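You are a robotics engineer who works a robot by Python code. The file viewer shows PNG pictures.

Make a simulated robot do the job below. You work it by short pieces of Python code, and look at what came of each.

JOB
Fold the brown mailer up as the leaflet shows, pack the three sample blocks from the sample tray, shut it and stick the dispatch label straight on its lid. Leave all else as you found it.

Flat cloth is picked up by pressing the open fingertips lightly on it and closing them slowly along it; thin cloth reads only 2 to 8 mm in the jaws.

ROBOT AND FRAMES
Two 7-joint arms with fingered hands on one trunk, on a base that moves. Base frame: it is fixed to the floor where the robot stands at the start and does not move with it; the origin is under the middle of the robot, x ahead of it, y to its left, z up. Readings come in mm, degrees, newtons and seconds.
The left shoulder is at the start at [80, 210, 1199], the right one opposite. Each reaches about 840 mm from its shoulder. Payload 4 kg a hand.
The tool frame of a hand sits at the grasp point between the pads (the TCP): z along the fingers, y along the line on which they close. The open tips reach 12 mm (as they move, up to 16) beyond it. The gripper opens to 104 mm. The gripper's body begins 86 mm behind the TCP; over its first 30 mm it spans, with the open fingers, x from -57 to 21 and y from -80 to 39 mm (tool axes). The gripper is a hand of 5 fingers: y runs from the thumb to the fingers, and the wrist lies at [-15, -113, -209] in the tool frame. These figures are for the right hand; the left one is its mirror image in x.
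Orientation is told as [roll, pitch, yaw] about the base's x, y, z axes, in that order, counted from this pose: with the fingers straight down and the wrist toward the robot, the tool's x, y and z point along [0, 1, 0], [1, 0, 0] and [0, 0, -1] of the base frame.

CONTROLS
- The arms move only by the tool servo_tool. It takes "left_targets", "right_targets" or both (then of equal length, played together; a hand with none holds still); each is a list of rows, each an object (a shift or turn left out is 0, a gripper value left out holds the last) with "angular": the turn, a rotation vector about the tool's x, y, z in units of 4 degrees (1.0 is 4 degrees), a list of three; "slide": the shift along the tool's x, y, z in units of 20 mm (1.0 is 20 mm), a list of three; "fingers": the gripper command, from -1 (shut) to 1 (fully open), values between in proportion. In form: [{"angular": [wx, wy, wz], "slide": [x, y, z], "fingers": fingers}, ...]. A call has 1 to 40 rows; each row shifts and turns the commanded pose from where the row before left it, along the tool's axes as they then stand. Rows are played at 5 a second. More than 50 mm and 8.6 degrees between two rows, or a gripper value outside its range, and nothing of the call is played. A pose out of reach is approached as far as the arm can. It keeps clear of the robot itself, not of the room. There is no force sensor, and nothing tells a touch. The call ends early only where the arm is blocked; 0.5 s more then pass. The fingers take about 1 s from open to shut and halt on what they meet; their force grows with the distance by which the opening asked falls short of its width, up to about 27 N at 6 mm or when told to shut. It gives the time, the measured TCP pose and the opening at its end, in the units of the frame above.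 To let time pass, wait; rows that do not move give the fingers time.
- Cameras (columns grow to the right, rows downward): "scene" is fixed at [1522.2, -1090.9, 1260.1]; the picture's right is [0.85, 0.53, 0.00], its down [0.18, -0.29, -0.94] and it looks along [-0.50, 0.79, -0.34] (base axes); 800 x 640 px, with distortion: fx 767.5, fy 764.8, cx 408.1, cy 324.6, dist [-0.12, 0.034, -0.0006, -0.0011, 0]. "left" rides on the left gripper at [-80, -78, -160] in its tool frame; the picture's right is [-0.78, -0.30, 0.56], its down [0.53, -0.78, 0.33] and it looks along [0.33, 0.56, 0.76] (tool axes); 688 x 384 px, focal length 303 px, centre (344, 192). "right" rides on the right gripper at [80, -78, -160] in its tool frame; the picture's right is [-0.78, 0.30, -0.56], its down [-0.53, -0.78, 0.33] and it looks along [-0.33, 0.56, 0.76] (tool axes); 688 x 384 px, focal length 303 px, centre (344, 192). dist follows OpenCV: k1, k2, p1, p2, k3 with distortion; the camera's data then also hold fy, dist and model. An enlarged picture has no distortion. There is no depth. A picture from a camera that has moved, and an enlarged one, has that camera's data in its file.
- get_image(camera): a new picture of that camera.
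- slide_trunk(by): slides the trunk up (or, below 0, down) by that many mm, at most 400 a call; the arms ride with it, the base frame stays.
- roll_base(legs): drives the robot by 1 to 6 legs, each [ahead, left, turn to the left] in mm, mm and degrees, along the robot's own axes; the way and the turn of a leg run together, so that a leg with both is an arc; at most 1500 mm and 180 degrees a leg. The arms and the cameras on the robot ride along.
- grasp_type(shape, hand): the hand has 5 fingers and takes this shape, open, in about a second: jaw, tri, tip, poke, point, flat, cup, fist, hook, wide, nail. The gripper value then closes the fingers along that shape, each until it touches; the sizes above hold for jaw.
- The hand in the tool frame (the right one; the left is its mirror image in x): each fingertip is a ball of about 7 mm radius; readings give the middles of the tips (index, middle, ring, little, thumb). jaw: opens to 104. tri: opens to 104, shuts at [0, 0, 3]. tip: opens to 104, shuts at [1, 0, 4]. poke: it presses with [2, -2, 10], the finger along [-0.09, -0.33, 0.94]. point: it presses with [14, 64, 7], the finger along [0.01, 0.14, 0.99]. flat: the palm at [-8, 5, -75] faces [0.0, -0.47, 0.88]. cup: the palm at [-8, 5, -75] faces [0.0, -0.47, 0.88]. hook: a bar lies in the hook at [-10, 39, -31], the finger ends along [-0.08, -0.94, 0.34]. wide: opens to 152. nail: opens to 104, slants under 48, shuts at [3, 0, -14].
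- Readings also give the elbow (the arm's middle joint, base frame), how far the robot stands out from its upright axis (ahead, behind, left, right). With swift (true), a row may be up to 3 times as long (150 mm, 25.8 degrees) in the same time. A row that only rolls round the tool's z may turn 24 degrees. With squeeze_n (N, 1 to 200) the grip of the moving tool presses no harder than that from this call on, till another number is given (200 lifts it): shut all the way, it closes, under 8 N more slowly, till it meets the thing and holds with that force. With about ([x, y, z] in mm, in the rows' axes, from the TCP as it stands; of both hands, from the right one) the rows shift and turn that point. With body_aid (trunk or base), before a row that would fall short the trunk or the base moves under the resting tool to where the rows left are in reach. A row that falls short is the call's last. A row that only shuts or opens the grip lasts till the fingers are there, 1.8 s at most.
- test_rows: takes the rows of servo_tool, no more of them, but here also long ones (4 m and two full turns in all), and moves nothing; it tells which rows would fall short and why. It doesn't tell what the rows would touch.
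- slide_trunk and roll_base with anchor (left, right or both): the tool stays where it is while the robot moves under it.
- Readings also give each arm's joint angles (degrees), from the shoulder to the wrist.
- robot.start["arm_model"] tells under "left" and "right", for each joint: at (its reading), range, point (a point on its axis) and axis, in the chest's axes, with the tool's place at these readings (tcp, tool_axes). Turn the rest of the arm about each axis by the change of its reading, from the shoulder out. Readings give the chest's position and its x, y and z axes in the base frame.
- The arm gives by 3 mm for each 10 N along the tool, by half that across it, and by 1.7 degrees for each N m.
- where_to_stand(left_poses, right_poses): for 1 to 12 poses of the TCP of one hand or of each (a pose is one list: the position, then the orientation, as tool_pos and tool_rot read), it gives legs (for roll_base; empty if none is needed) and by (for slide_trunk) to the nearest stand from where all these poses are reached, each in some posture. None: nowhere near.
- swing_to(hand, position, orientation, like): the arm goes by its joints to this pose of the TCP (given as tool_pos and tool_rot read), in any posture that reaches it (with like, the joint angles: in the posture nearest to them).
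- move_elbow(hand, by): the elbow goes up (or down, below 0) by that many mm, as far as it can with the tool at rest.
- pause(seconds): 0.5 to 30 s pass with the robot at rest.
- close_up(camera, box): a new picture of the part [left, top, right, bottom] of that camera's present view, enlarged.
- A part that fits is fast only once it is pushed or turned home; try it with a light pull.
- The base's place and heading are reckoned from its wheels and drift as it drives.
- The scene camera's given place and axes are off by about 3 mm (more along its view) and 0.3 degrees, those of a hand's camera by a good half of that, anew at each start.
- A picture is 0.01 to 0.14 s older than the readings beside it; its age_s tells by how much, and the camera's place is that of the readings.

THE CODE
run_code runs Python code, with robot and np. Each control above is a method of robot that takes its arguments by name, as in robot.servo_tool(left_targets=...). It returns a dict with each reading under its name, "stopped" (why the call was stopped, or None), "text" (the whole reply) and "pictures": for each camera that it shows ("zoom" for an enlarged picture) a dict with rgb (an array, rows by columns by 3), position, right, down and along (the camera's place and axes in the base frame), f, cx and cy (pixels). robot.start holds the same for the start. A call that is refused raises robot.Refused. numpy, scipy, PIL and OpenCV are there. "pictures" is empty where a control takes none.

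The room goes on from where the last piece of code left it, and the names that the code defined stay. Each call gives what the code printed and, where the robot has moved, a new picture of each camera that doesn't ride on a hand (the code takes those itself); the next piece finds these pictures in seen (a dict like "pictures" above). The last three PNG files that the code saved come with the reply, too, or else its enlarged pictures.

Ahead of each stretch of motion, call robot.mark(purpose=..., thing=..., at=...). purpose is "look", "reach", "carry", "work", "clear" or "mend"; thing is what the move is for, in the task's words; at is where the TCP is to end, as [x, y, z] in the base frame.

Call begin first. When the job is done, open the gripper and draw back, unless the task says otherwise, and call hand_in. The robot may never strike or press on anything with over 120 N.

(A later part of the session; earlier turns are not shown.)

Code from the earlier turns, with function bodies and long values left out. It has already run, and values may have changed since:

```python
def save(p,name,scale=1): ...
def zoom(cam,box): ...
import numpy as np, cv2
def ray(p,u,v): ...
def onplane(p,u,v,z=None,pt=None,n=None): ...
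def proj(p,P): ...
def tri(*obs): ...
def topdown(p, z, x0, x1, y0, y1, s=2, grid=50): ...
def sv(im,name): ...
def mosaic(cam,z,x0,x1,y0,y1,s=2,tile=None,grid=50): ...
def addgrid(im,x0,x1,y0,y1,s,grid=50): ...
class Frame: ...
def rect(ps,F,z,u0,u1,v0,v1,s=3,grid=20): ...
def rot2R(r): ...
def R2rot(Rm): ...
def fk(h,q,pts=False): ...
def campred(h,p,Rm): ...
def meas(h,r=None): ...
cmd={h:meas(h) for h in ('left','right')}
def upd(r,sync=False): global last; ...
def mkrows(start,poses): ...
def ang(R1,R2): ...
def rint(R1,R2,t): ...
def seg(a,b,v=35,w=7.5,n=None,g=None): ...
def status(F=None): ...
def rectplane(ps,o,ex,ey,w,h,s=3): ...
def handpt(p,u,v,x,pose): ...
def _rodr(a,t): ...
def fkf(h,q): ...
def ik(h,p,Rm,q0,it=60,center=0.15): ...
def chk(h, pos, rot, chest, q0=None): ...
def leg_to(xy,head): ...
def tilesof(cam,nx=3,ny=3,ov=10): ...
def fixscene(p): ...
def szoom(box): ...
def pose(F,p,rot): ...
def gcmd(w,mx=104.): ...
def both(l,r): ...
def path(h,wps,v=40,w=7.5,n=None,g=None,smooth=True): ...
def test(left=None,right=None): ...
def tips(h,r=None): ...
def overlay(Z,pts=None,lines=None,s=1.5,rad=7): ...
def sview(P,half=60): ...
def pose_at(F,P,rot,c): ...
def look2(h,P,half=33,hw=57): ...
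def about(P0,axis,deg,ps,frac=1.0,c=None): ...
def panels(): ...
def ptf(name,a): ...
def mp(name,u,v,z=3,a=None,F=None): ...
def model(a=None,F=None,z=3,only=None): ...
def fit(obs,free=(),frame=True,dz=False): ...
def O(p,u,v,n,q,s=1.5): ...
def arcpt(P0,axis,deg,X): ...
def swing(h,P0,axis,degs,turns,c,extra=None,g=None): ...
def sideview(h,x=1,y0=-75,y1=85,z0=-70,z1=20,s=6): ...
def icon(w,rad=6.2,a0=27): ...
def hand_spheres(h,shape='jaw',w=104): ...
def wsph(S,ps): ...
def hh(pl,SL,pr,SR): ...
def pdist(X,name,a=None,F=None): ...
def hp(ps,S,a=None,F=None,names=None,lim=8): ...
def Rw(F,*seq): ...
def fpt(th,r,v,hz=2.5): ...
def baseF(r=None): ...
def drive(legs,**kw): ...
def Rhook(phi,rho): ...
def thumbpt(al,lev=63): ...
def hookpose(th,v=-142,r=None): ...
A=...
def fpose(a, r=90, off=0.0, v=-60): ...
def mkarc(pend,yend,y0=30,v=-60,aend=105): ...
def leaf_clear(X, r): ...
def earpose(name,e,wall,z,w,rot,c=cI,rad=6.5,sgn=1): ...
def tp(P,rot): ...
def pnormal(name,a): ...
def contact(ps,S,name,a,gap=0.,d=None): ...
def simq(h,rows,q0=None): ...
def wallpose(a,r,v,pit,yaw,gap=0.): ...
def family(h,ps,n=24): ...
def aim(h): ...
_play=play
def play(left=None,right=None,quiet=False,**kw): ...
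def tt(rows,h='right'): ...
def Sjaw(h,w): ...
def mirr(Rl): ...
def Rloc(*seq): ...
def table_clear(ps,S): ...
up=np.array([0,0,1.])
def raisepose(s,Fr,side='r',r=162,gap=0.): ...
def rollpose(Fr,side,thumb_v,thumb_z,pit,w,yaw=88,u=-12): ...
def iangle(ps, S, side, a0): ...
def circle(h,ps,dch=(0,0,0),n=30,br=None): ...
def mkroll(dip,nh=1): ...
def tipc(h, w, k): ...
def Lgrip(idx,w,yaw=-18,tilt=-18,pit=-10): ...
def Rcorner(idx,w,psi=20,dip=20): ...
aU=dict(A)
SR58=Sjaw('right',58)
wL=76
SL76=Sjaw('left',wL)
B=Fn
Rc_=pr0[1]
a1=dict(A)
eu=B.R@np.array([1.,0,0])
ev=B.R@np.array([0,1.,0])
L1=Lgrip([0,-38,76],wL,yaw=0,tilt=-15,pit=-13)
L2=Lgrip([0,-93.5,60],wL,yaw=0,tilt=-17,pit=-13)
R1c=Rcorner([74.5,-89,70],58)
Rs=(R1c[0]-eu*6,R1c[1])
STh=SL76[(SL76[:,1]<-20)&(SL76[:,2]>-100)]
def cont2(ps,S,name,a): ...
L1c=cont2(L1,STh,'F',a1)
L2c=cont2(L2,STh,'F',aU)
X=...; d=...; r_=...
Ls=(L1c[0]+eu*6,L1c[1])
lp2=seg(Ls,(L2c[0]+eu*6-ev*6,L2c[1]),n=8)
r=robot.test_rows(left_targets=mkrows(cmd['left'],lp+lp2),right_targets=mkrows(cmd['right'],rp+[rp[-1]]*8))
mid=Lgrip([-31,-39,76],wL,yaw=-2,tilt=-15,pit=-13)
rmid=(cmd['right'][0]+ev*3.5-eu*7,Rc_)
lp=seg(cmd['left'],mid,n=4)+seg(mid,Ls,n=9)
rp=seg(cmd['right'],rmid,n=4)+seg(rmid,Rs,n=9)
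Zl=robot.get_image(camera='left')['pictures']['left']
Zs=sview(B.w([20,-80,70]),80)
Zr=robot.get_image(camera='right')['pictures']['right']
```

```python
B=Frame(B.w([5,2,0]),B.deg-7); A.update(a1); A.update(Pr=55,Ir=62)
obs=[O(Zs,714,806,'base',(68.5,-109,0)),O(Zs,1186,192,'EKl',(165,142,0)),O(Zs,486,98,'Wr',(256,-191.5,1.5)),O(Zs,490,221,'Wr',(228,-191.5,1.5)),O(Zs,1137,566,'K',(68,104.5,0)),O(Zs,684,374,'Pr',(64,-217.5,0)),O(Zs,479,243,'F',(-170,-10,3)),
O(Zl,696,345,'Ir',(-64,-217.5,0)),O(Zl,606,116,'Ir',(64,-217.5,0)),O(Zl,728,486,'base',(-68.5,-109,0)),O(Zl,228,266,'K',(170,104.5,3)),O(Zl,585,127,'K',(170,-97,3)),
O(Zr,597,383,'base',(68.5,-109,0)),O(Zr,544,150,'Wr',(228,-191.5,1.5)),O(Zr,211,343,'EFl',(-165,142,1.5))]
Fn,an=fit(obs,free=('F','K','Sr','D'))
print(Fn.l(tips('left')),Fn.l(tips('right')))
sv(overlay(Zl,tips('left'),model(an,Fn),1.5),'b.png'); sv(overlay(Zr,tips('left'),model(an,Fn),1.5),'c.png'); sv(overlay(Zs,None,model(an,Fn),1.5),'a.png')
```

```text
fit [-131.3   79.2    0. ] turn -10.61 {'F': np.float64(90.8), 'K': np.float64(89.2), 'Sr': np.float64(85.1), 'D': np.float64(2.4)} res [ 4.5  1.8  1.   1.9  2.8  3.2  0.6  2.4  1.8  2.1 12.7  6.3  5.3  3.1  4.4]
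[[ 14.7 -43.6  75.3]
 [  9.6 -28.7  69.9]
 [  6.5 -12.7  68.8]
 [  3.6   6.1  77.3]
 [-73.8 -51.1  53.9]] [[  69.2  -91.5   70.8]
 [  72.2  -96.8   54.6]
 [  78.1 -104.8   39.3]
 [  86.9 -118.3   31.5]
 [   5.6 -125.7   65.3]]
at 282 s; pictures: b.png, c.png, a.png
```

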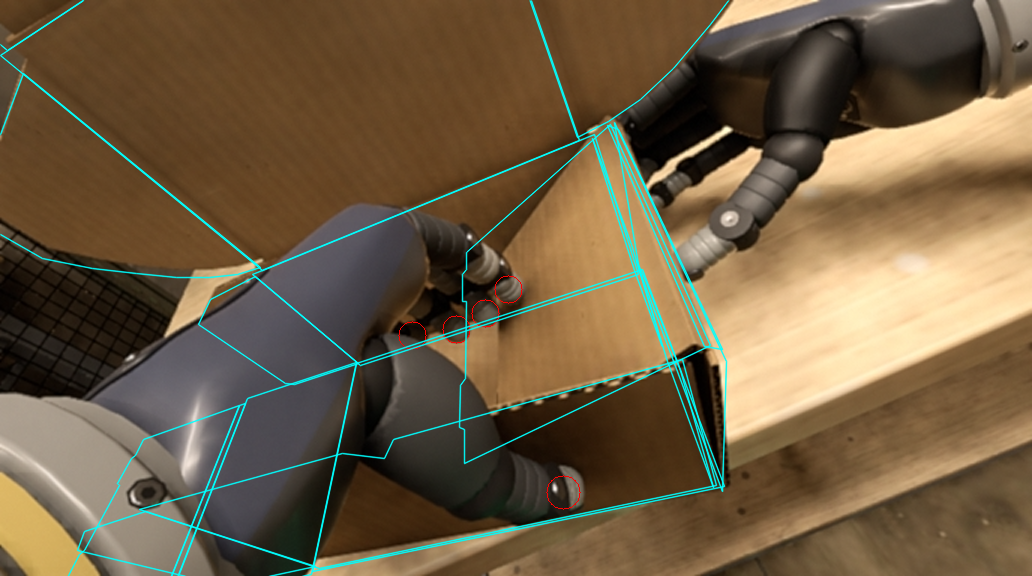

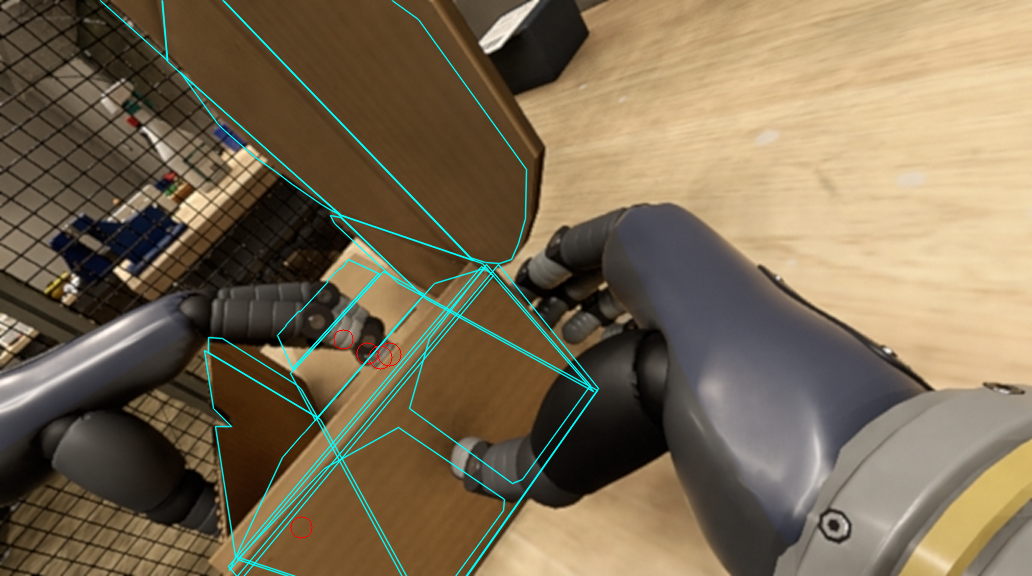

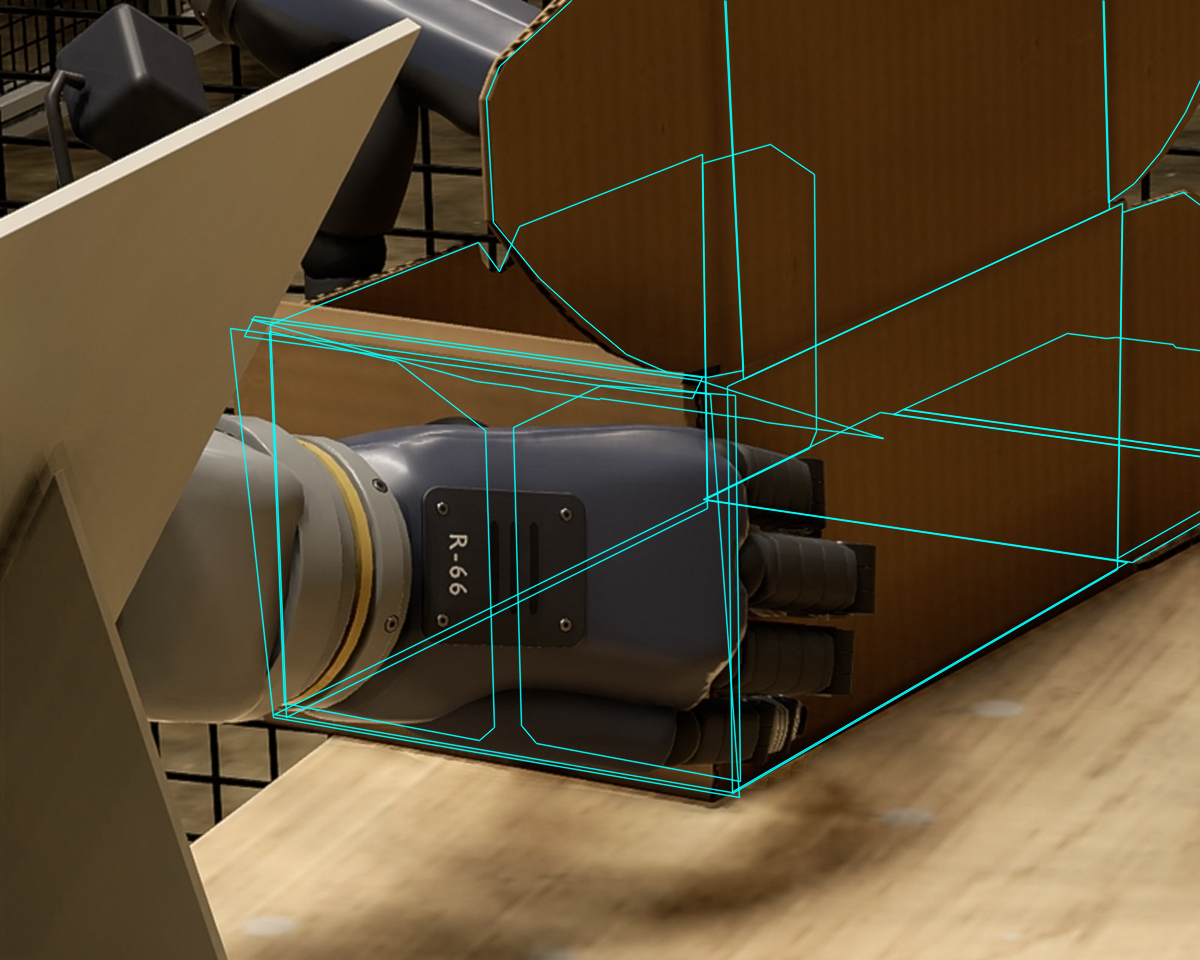

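```python
Zz=zoom('left',[300,50,520,340]); 
B=Fn; A.update(an)
obs=[O(Zs,714,806,'base',(68.5,-109,0)),O(Zs,1186,192,'EKl',(165,142,0)),O(Zs,486,98,'Wr',(256,-191.5,1.5)),O(Zs,490,221,'Wr',(228,-191.5,1.5)),O(Zs,1137,566,'K',(68,104.5,0)),O(Zs,684,374,'Pr',(64,-217.5,0)),O(Zs,479,243,'F',(-170,-10,3)),
O(Zl,696,345,'Ir',(-64,-217.5,0)),O(Zl,606,116,'Ir',(64,-217.5,0)),O(Zl,728,486,'base',(-68.5,-109,0)),O(Zl,585,127,'K',(170,-97,3)),O(Zl,502,252,'Ir',(61,-319.5,0)),
O(Zr,597,383,'base',(68.5,-109,0)),O(Zr,544,150,'Wr',(228,-191.5,1.5)),O(Zr,211,343,'EFl',(-165,142,1.5))]
Fn,an=fit(obs,free=('F','K','Sr','D','Wr','Ir'))
print(Fn.l(tips('left')),Fn.l(tips('right')))
sv(overlay(Zz,tips('left'),model(an,Fn,z=0),2.5),'b.png')
```

```text
fit [-129.3   77.4    0. ] turn -11.34 {'F': np.float64(89.0), 'K': np.float64(90.3), 'Sr': np.float64(84.7), 'D': np.float64(1.9), 'Wr': np.float64(1.2), 'Ir': np.float64(74.8)} res [4.3 2.9 0.6 1.6 1.4 2.3 1.7 3.6 2.6 1.2 5.4 6.6 6.9 1.6 4.4]
[[ 12.9 -42.   75.3]
 [  7.7 -27.2  69.9]
 [  4.4 -11.2  68.8]
 [  1.2   7.6  77.3]
 [-75.5 -50.6  53.9]] [[  68.   -89.2   70.8]
 [  71.1  -94.5   54.6]
 [  77.1 -102.4   39.3]
 [  86.1 -115.8   31.5]
 [   4.9 -124.2   65.3]]
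at 282 s; pictures: b.png
```

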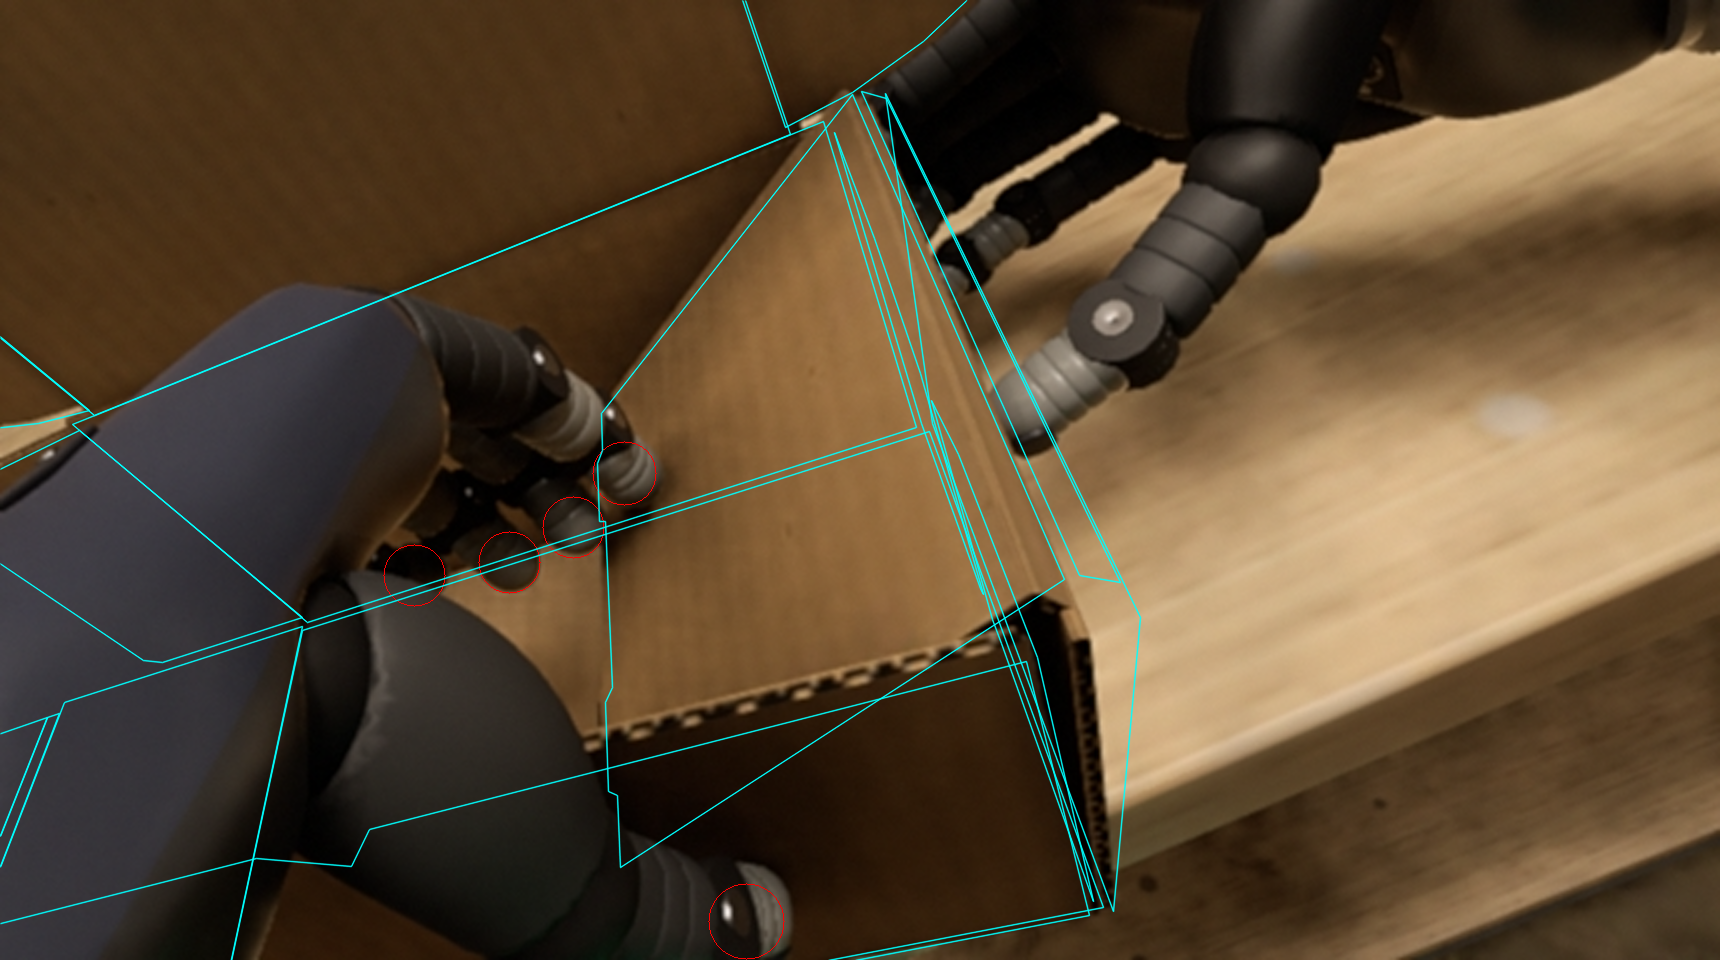

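```python
B=Fn; A.update(an); eu=B.R@np.array([1.,0,0]); ev=B.R@np.array([0,1.,0])
th=B.l(cmd['left'][0]+cmd['left'][1]@tipc('left',wL,4)); print(th)
def Lsweep(v,z,yaw,tilt):
    ps=Lgrip([0,v,z],wL,yaw=yaw,tilt=tilt,pit=-13); t=B.l(ps[0]+ps[1]@tipc('left',wL,4)); return (ps[0]+eu*(th[0]-t[0]),ps[1],None)
lp=[Lsweep(v,z,y,t) for v,z,y,t in ((-47,73,9,-15),(-53,69,7,-15),(-59,66,5,-15),(-65,63,3,-16),(-71,61,1,-16),(-77,60,-1,-17),(-82,59,-2,-17))]
p,Rm=cmd['right']; rp=[(p+ev*d,Rm,None) for d in (1,2,3,4,5,5.5,6)]
r=robot.test_rows(left_targets=mkrows(cmd['left'],lp),right_targets=mkrows(cmd['right'],rp)); print(r['text'][:100])
if 'every' in r['text']:
    robot.mark(purpose='work',thing='right inner side panel: roll down',at=lp[-1][0].tolist())
    _play(lp,rp); print(B.l(tips('left')),B.l(tips('right')))
    a=dict(A); a.update(Sr=90,Pr=80,Ir=80,F=91)
    Zl=robot.get_image(camera='left')['pictures']['left']; sv(overlay(Zl,tips('left'),model(a,z=0),1.5),'b.png')
    Zs=sview(B.w([20,-80,70]),80); sv(overlay(Zs,lines=model(a,z=0),s=1.5),'a.png')
    save(zoom('left',[270,90,490,340]),'c.png',1.5)
```

```text
[-75.4 -53.1  55.1]
every row is in reach
left fingertips at the last pose, as now bent (base frame): [[678.0, -15.0, 85
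left tcp [-31.3 -74.3  50.2] err [-0.3  2.5 -0.2] aerr 0.1 w 75.6 jaw q [ -9.  -1. -29. 104. -12. -52.  35.] elb [-445.  124.  127.]
right tcp [  39.2 -105.1   66.8] err [ 0.9 -2.4  1.4] aerr 0.3 w 60.4 jaw q [  17.   17.    1.   68. -106.   83.  164.] elb [-274. -301.  134.]
[[ 12.3 -79.   57. ]
 [ 11.  -63.9  52.2]
 [  7.3 -47.4  50.4]
 [  7.8 -28.1  57.3]
 [-77.2 -75.9  36.4]] [[  69.6  -83.3   70.9]
 [  71.4  -89.2   54.9]
 [  76.8  -97.3   40. ]
 [  85.9 -110.7   32.2]
 [   3.4 -120.1   65.7]]
at 284 s; pictures: scene, b.png, a.png, c.png
```

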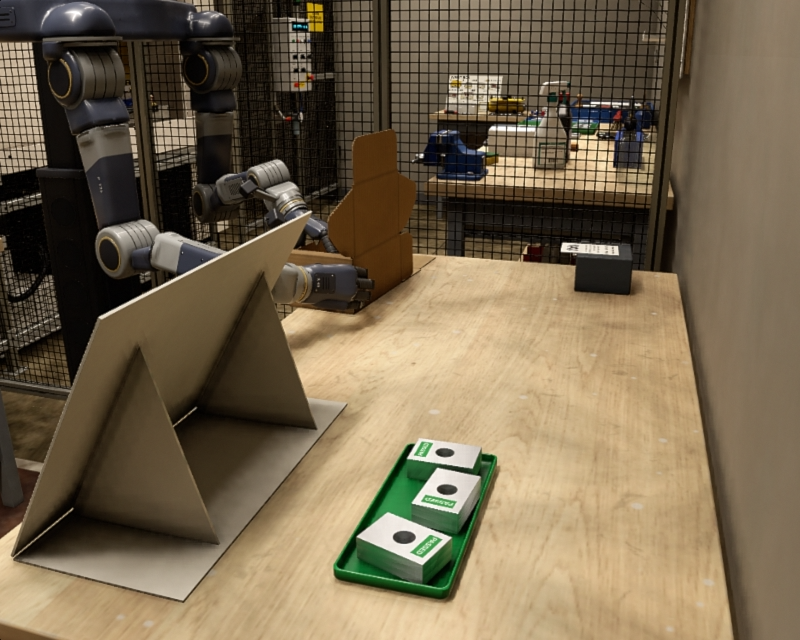

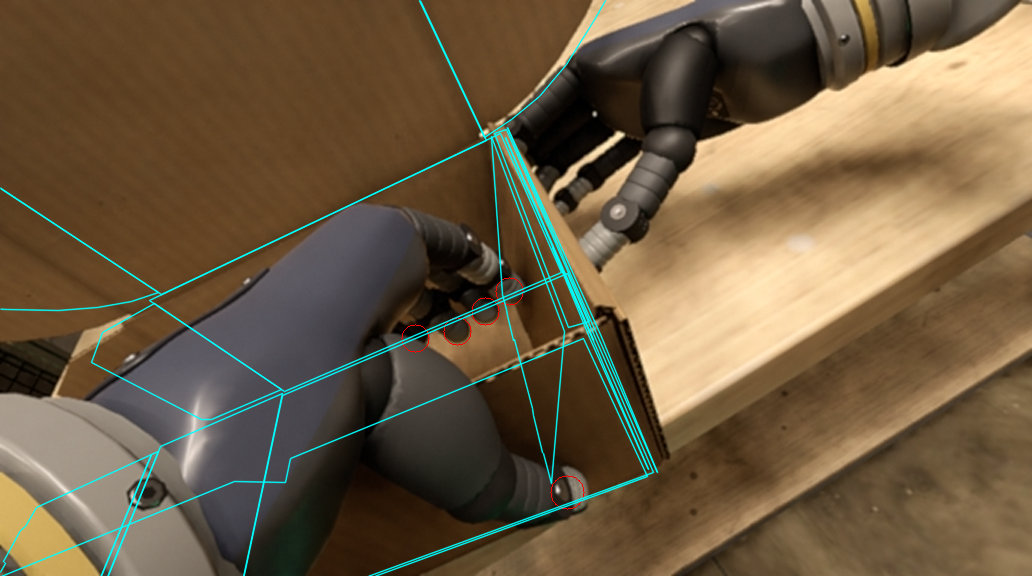

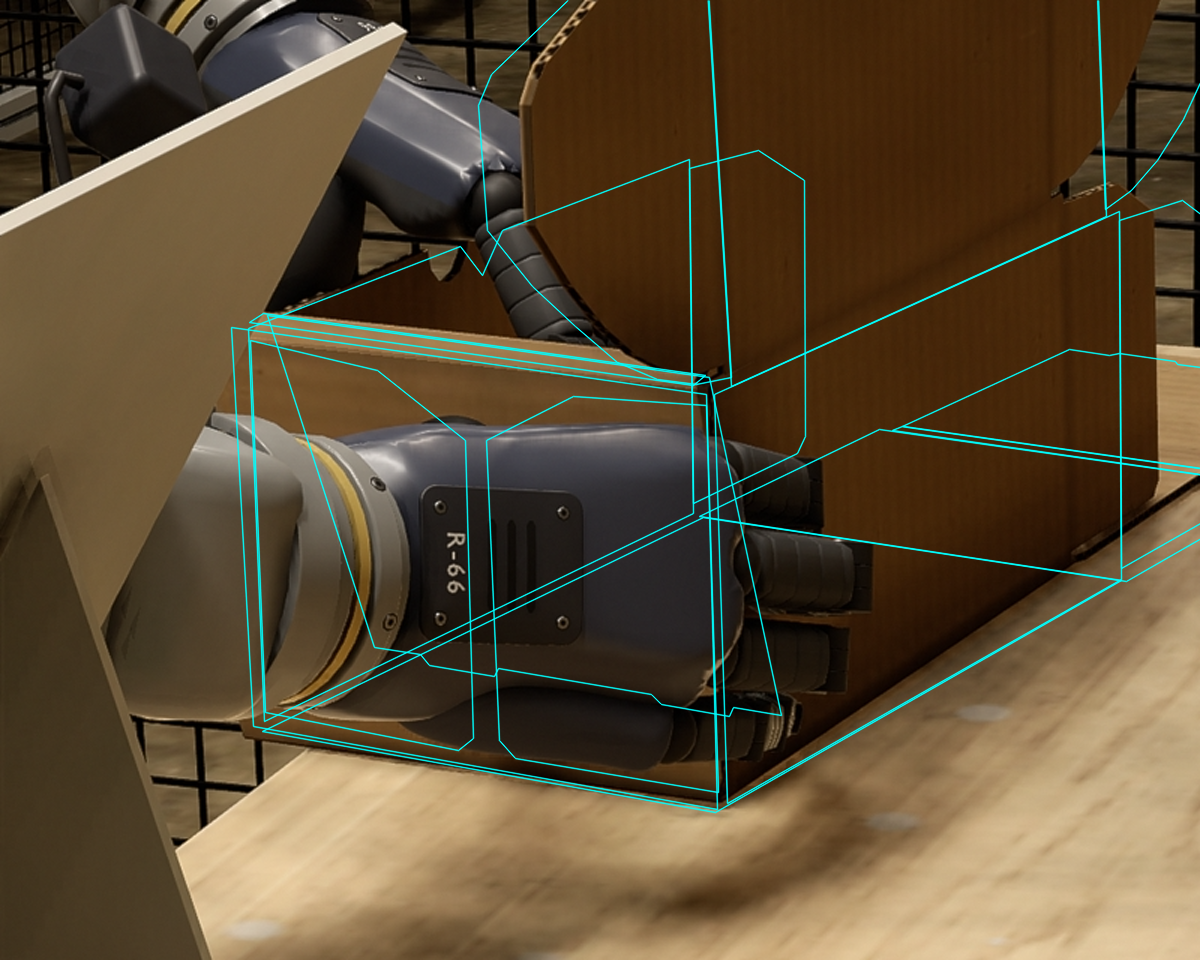

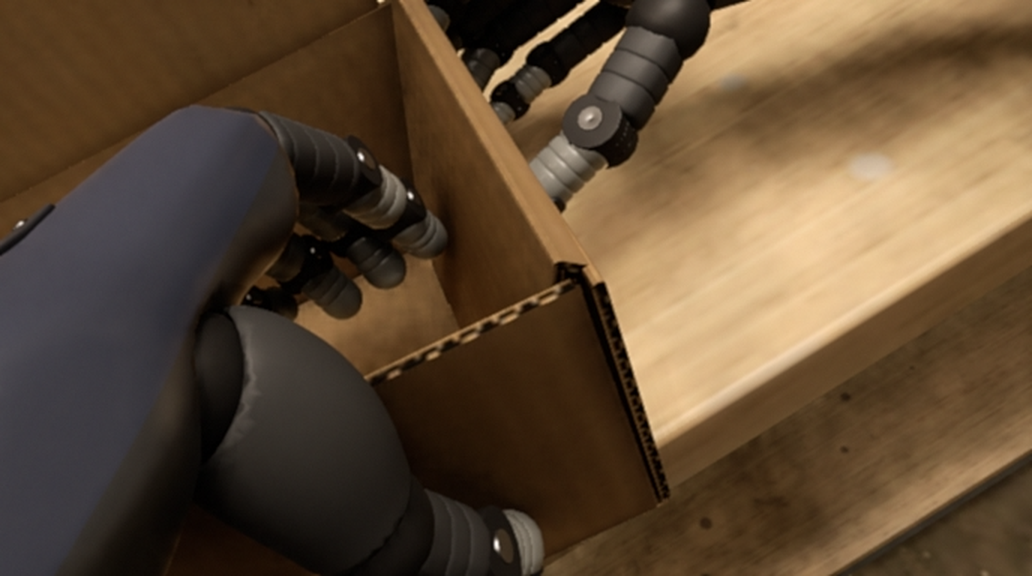

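```python
Zz=zoom('left',[270,90,490,340])
B=Frame(B.w([-8,-3,0]),B.deg+5); A.update(Sr=89,Pr=75,Ir=77,F=93)
obs=[O(Zs,722,810,'base',(68.5,-109,0)),O(Zs,243,735,'base',(-68.5,-109,0)),O(Zs,1115,184,'EKl',(165,142,0)),O(Zs,524,107,'Wr',(256,-191.5,1.5)),O(Zs,1075,558,'K',(68,104.5,0)),O(Zs,428,251,'F',(-170,-10,3)),O(Zs,466,240,'F',(-170,10,3)),
O(Zz,663,500,'base',(-68.5,-109,0)),O(Zz,577,287,'F',(-170,-104.5,0)),O(Zz,606,283,'Sr',(-68.5,-211.5,0)),O(Zz,556,263,'Ir',(-64,-217.5,0)),O(Zz,380,8,'K',(170,-97,3)),O(Zl,120,320,'K',(170,97,3))]
Fn,an=fit(obs,free=('F','K','Sr','D'))
print(Fn.l(tips('left')),Fn.l(tips('right')))
sv(overlay(Zz,tips('left'),model(an,Fn,z=0),1.5),'b.png');sv(overlay(Zs,None,model(an,Fn,z=0),1.5),'a.png')
```

```text
fit [-137.5   77.6    0. ] turn -6.13 {'F': np.float64(90.6), 'K': np.float64(90.6), 'Sr': np.float64(88.5), 'D': np.float64(0.6)} res [2.8 1.4 1.5 0.5 1.8 0.5 1.7 2.3 1.4 1.6 1.6 3.4 7.9]
[[ 13.2 -79.1  57. ]
 [ 13.3 -64.   52.2]
 [ 11.1 -47.2  50.4]
 [ 13.4 -28.   57.3]
 [-75.6 -67.9  36.4]] [[  69.9  -88.7   70.9]
 [  71.2  -94.7   54.9]
 [  75.9 -103.2   40. ]
 [  83.6 -117.3   32.2]
 [   0.7 -119.2   65.7]]
at 284 s; pictures: b.png, a.png
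```

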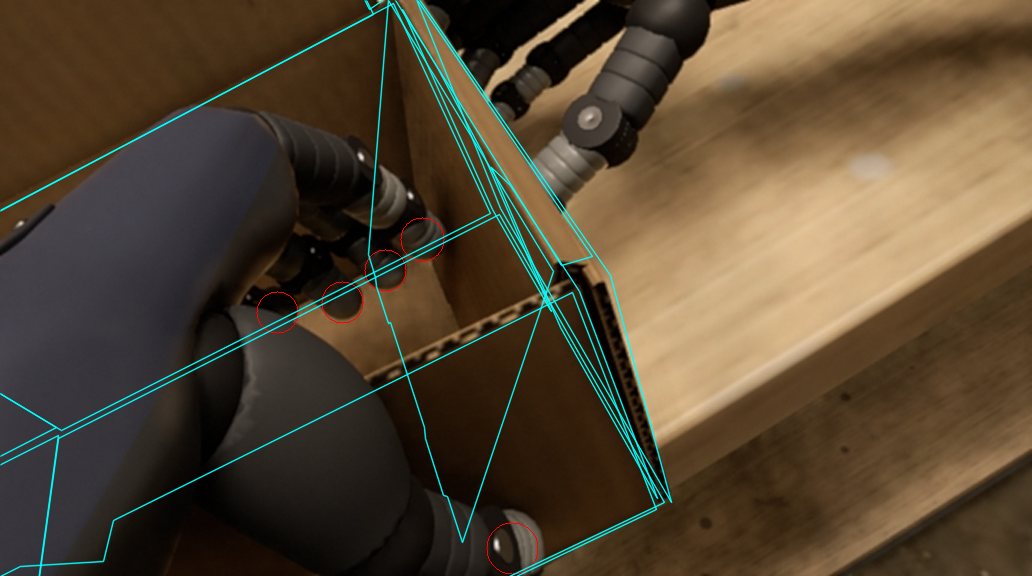

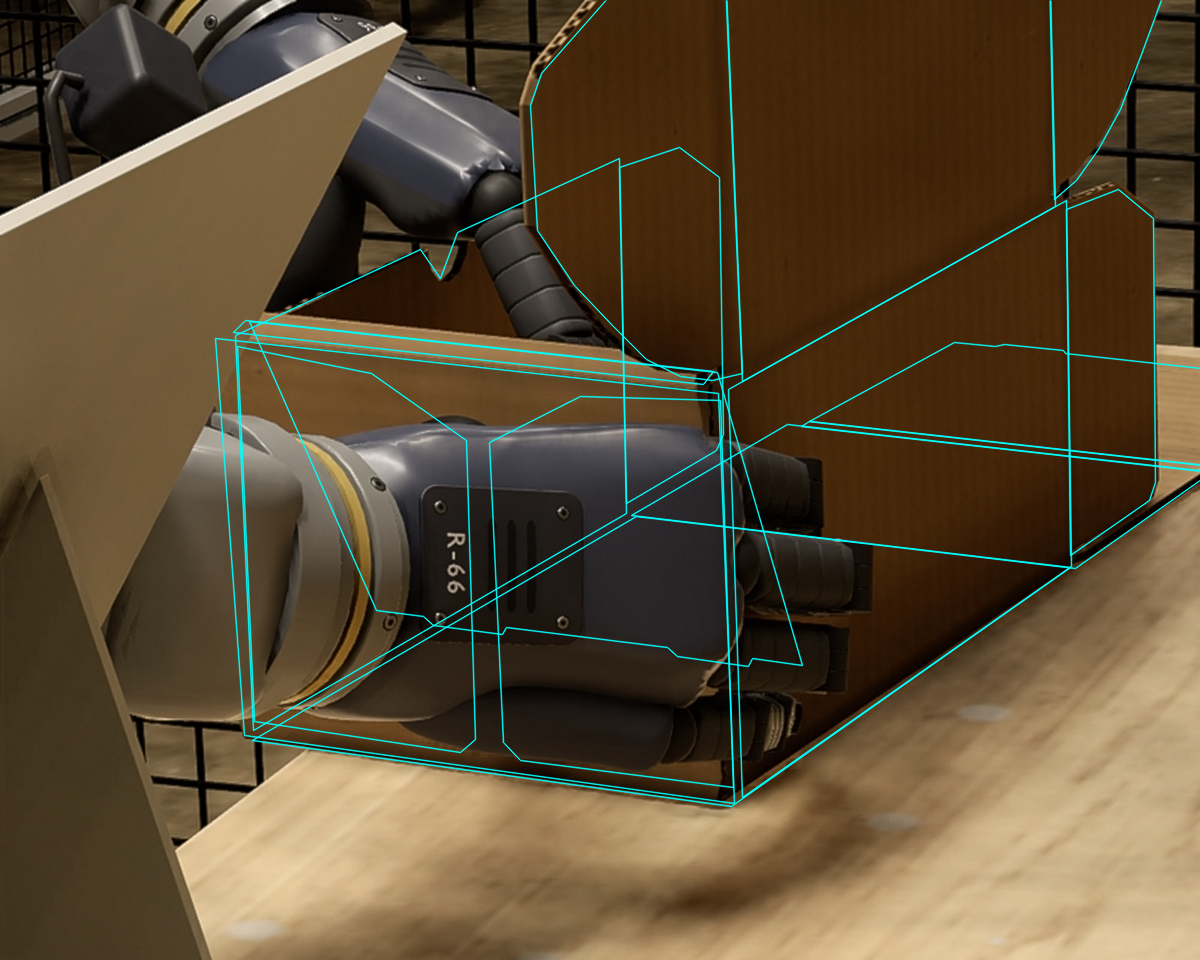

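```python
B=Fn; A.update(an); eu=B.R@np.array([1.,0,0]); ev=B.R@np.array([0,1.,0])
pth=cmd['left'][0]+cmd['left'][1]@tipc('left',wL,4)
lp=[]
for k in range(1,8):
    ps=about(pth,up,-1.7*k,cmd['left']); lp.append((ps[0]-ev*0.3*k,ps[1],None))
print(B.l(lp[-1][0]+lp[-1][1]@tipc('left',wL,0)))
p,Rm=cmd['right']; rp=[(p+ev*0.45*k,Rm,None) for k in range(1,8)]
robot.mark(purpose='work',thing='right inner side panel: press its tabs into the slots',at=lp[-1][0].tolist())
_play(lp,rp); print(B.l(tips('left')),B.l(tips('right')))
a=dict(A); a.update(Sr=90,Pr=90,Ir=90)
Zl=robot.get_image(camera='left')['pictures']['left']; sv(overlay(Zl,tips('left'),model(a,z=0),1.5),'b.png')
Zs=sview(B.w([20,-80,70]),80); save(Zs,'a.png',1.5)
save(zoom('left',[250,70,450,290]),'c.png',1.5)
```

```text
[   9.9 -102.2   59. ]
left tcp [-30.2 -79.2  51.1] err [0.8 5.  0.7] aerr 1.3 w 75.6 jaw q [ -7.   0. -27. 103.   4. -51.  17.] elb [-418.  165.  126.]
right tcp [  39.6 -106.    66.3] err [ 2.6 -4.   0.9] aerr 0.2 w 59.0 jaw q [  17.   17.    1.   68. -106.   83.  164.] elb [-287. -277.  133.]
[[ 12.4 -93.2  58.3]
 [ 14.1 -80.2  53.2]
 [ 14.2 -63.8  51.6]
 [ 20.  -45.4  58.5]
 [-75.7 -67.8  38.4]] [[  70.6  -87.8   69.6]
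 [  73.1  -93.1   54.3]
 [  77.7 -101.6   39.4]
 [  85.5 -115.7   31.5]
 [   3.3 -117.5   64.7]]
at 286 s; pictures: scene, b.png, a.png, c.png
```

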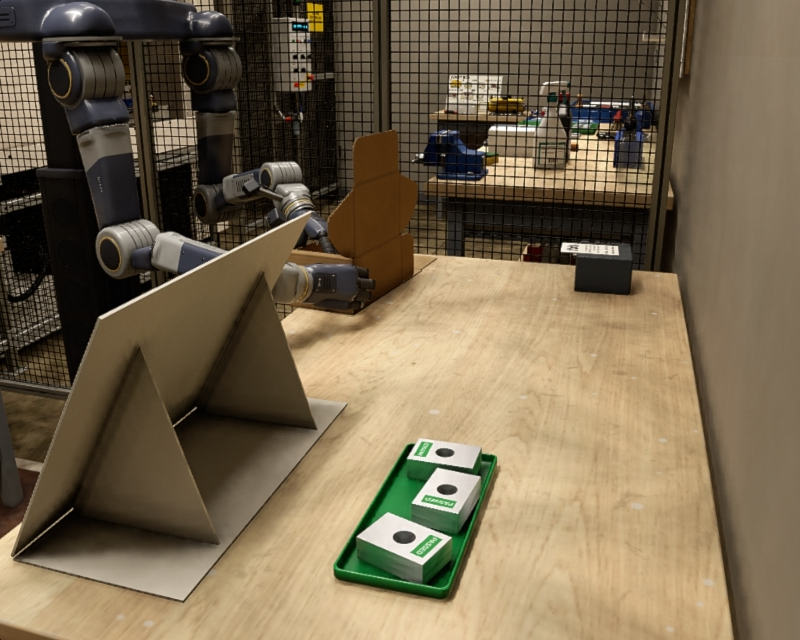

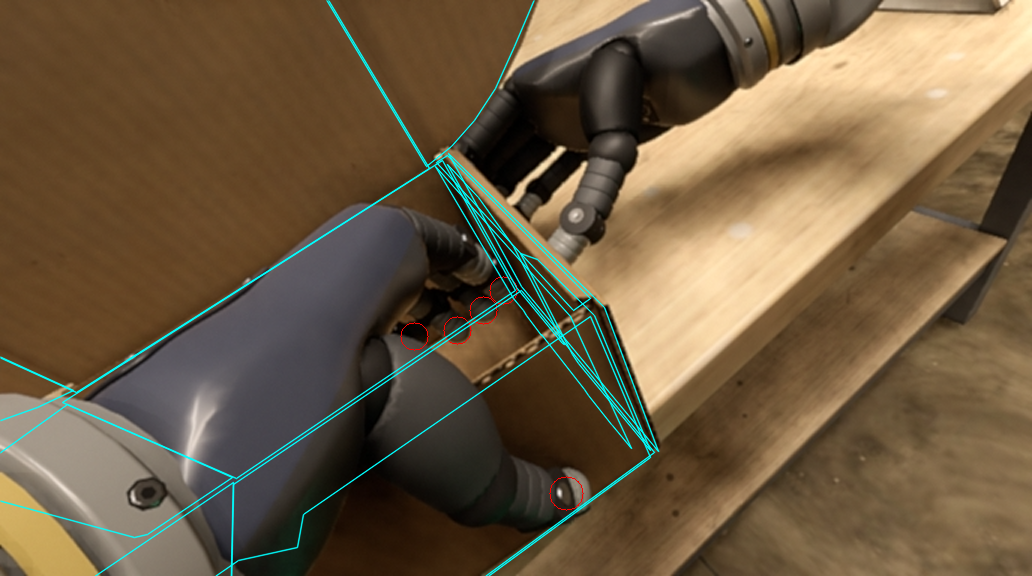

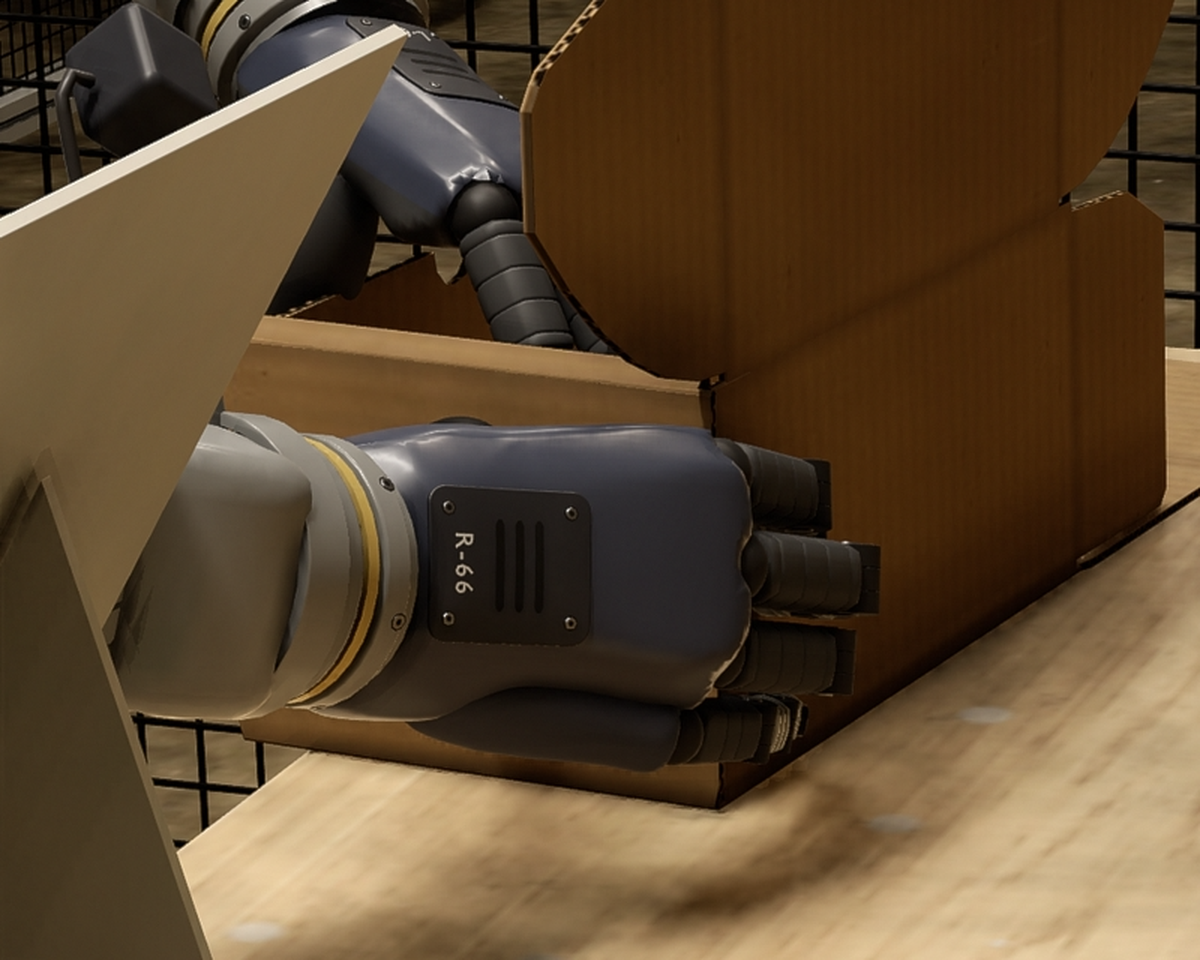

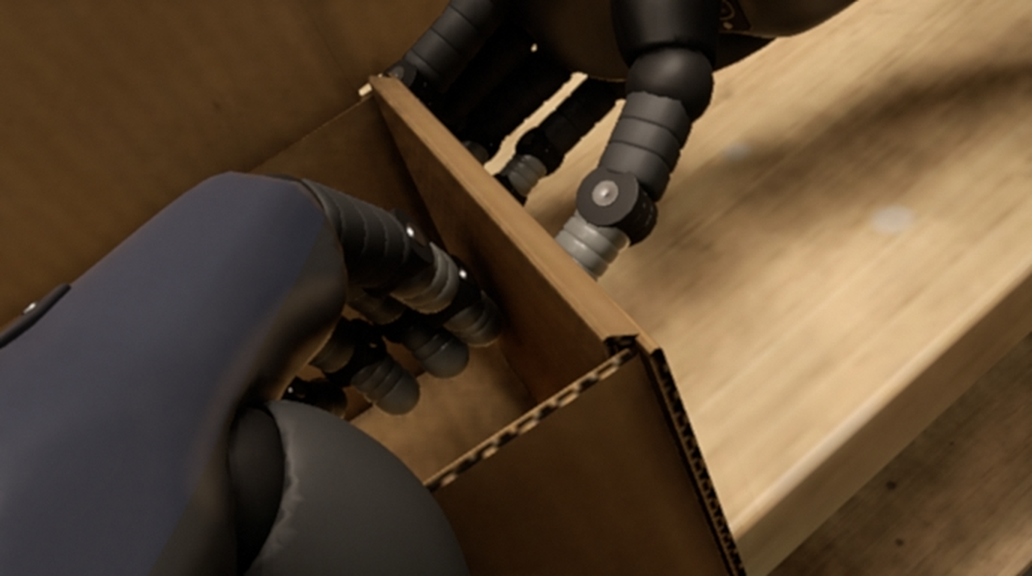

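```python
Zz=zoom('left',[310,165,410,250]); im=Zz['rgb'].astype(float); im=np.clip((im/255)**0.6*255*1.15,0,255).astype(np.uint8); Z2=dict(Zz); Z2['rgb']=im
sv(overlay(Z2,None,None,1.5),'c.png')
sv(overlay(Z2,None,[[mp('base',u,v,3) for u,v in ((-67,-100),(67,-100))],[mp('base',u,v,3) for u,v in ((21,-99),(49,-99),(49,-104),(21,-104))],[mp('base',u,v,3) for u,v in ((-21,-99),(-49,-99),(-49,-104),(-21,-104))]],1.5),'b.png')
```

```text
at 286 s; pictures: c.png, b.png
```

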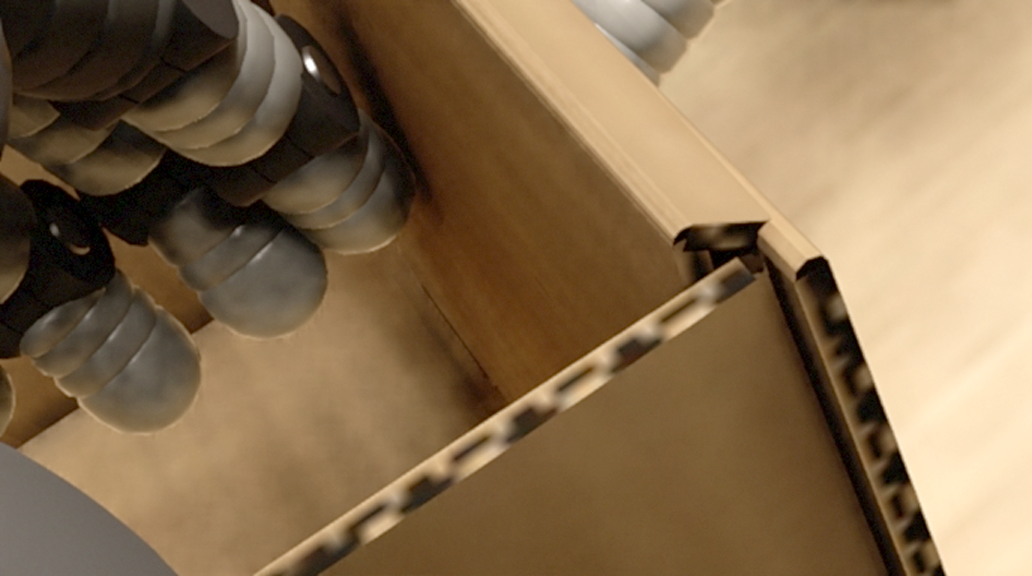

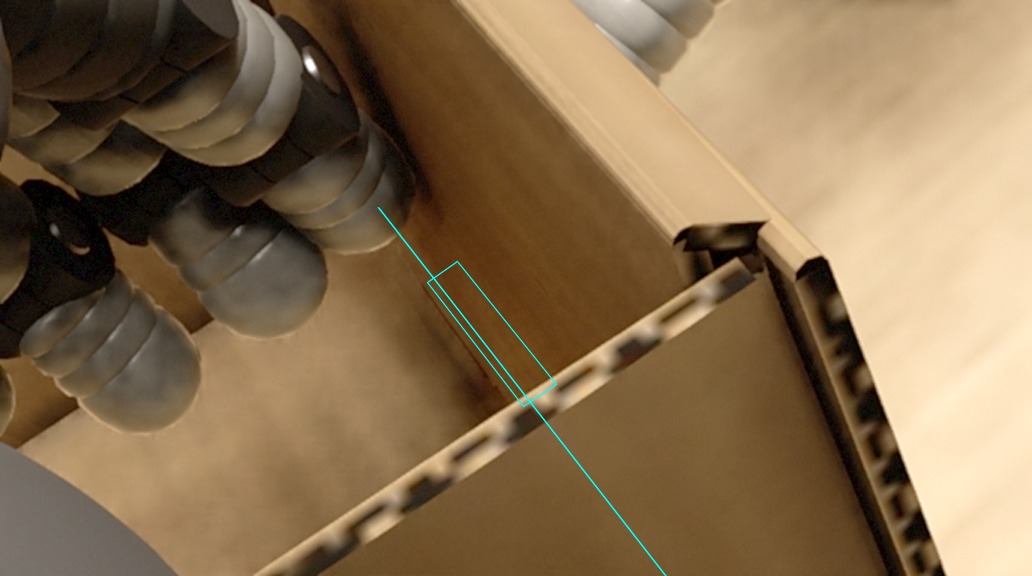

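```python
Zs=sview(B.w([30,-104,104]),18); a=dict(A); a.update(Sr=90,Pr=90,Ir=90); sv(overlay(Zs,None,model(a,z=0,only=['Sr','Pr','Ir']),1.2),'a.png')
Zr=robot.get_image(camera='right')['pictures']['right']; c=proj(Zr,B.w([60,-104,104]))[0]
save(zoom('right',[c[0]-45,c[1]-25,c[0]+45,c[1]+25]),'b.png',1.5)
c=proj(Zl,B.w([-64,-104,105]))[0]; Zz=zoom('left',[c[0]-30,c[1]-17,c[0]+30,c[1]+17])
ln=[]
for P_,dz in ((90,0),(65,0)):
    a=dict(A); a.update(Sr=90,Pr=P_,Ir=180-P_); ln.append([mp('Sr',-64,-200,0,a),mp('Sr',-64,-211.5,0,a),mp('Pr',-64,-211.5,0,a),mp('Pr',-64,-217.5,0,a),mp('Ir',-64,-217.5,0,a),mp('Ir',-64,-229,0,a)])
sv(overlay(Zz,None,[np.array(l)+B.R@[6*k-3,-16,0] for k,l in enumerate(ln)],1.5),'c.png')
```

```text
at 286 s; pictures: a.png, b.png, c.png
```

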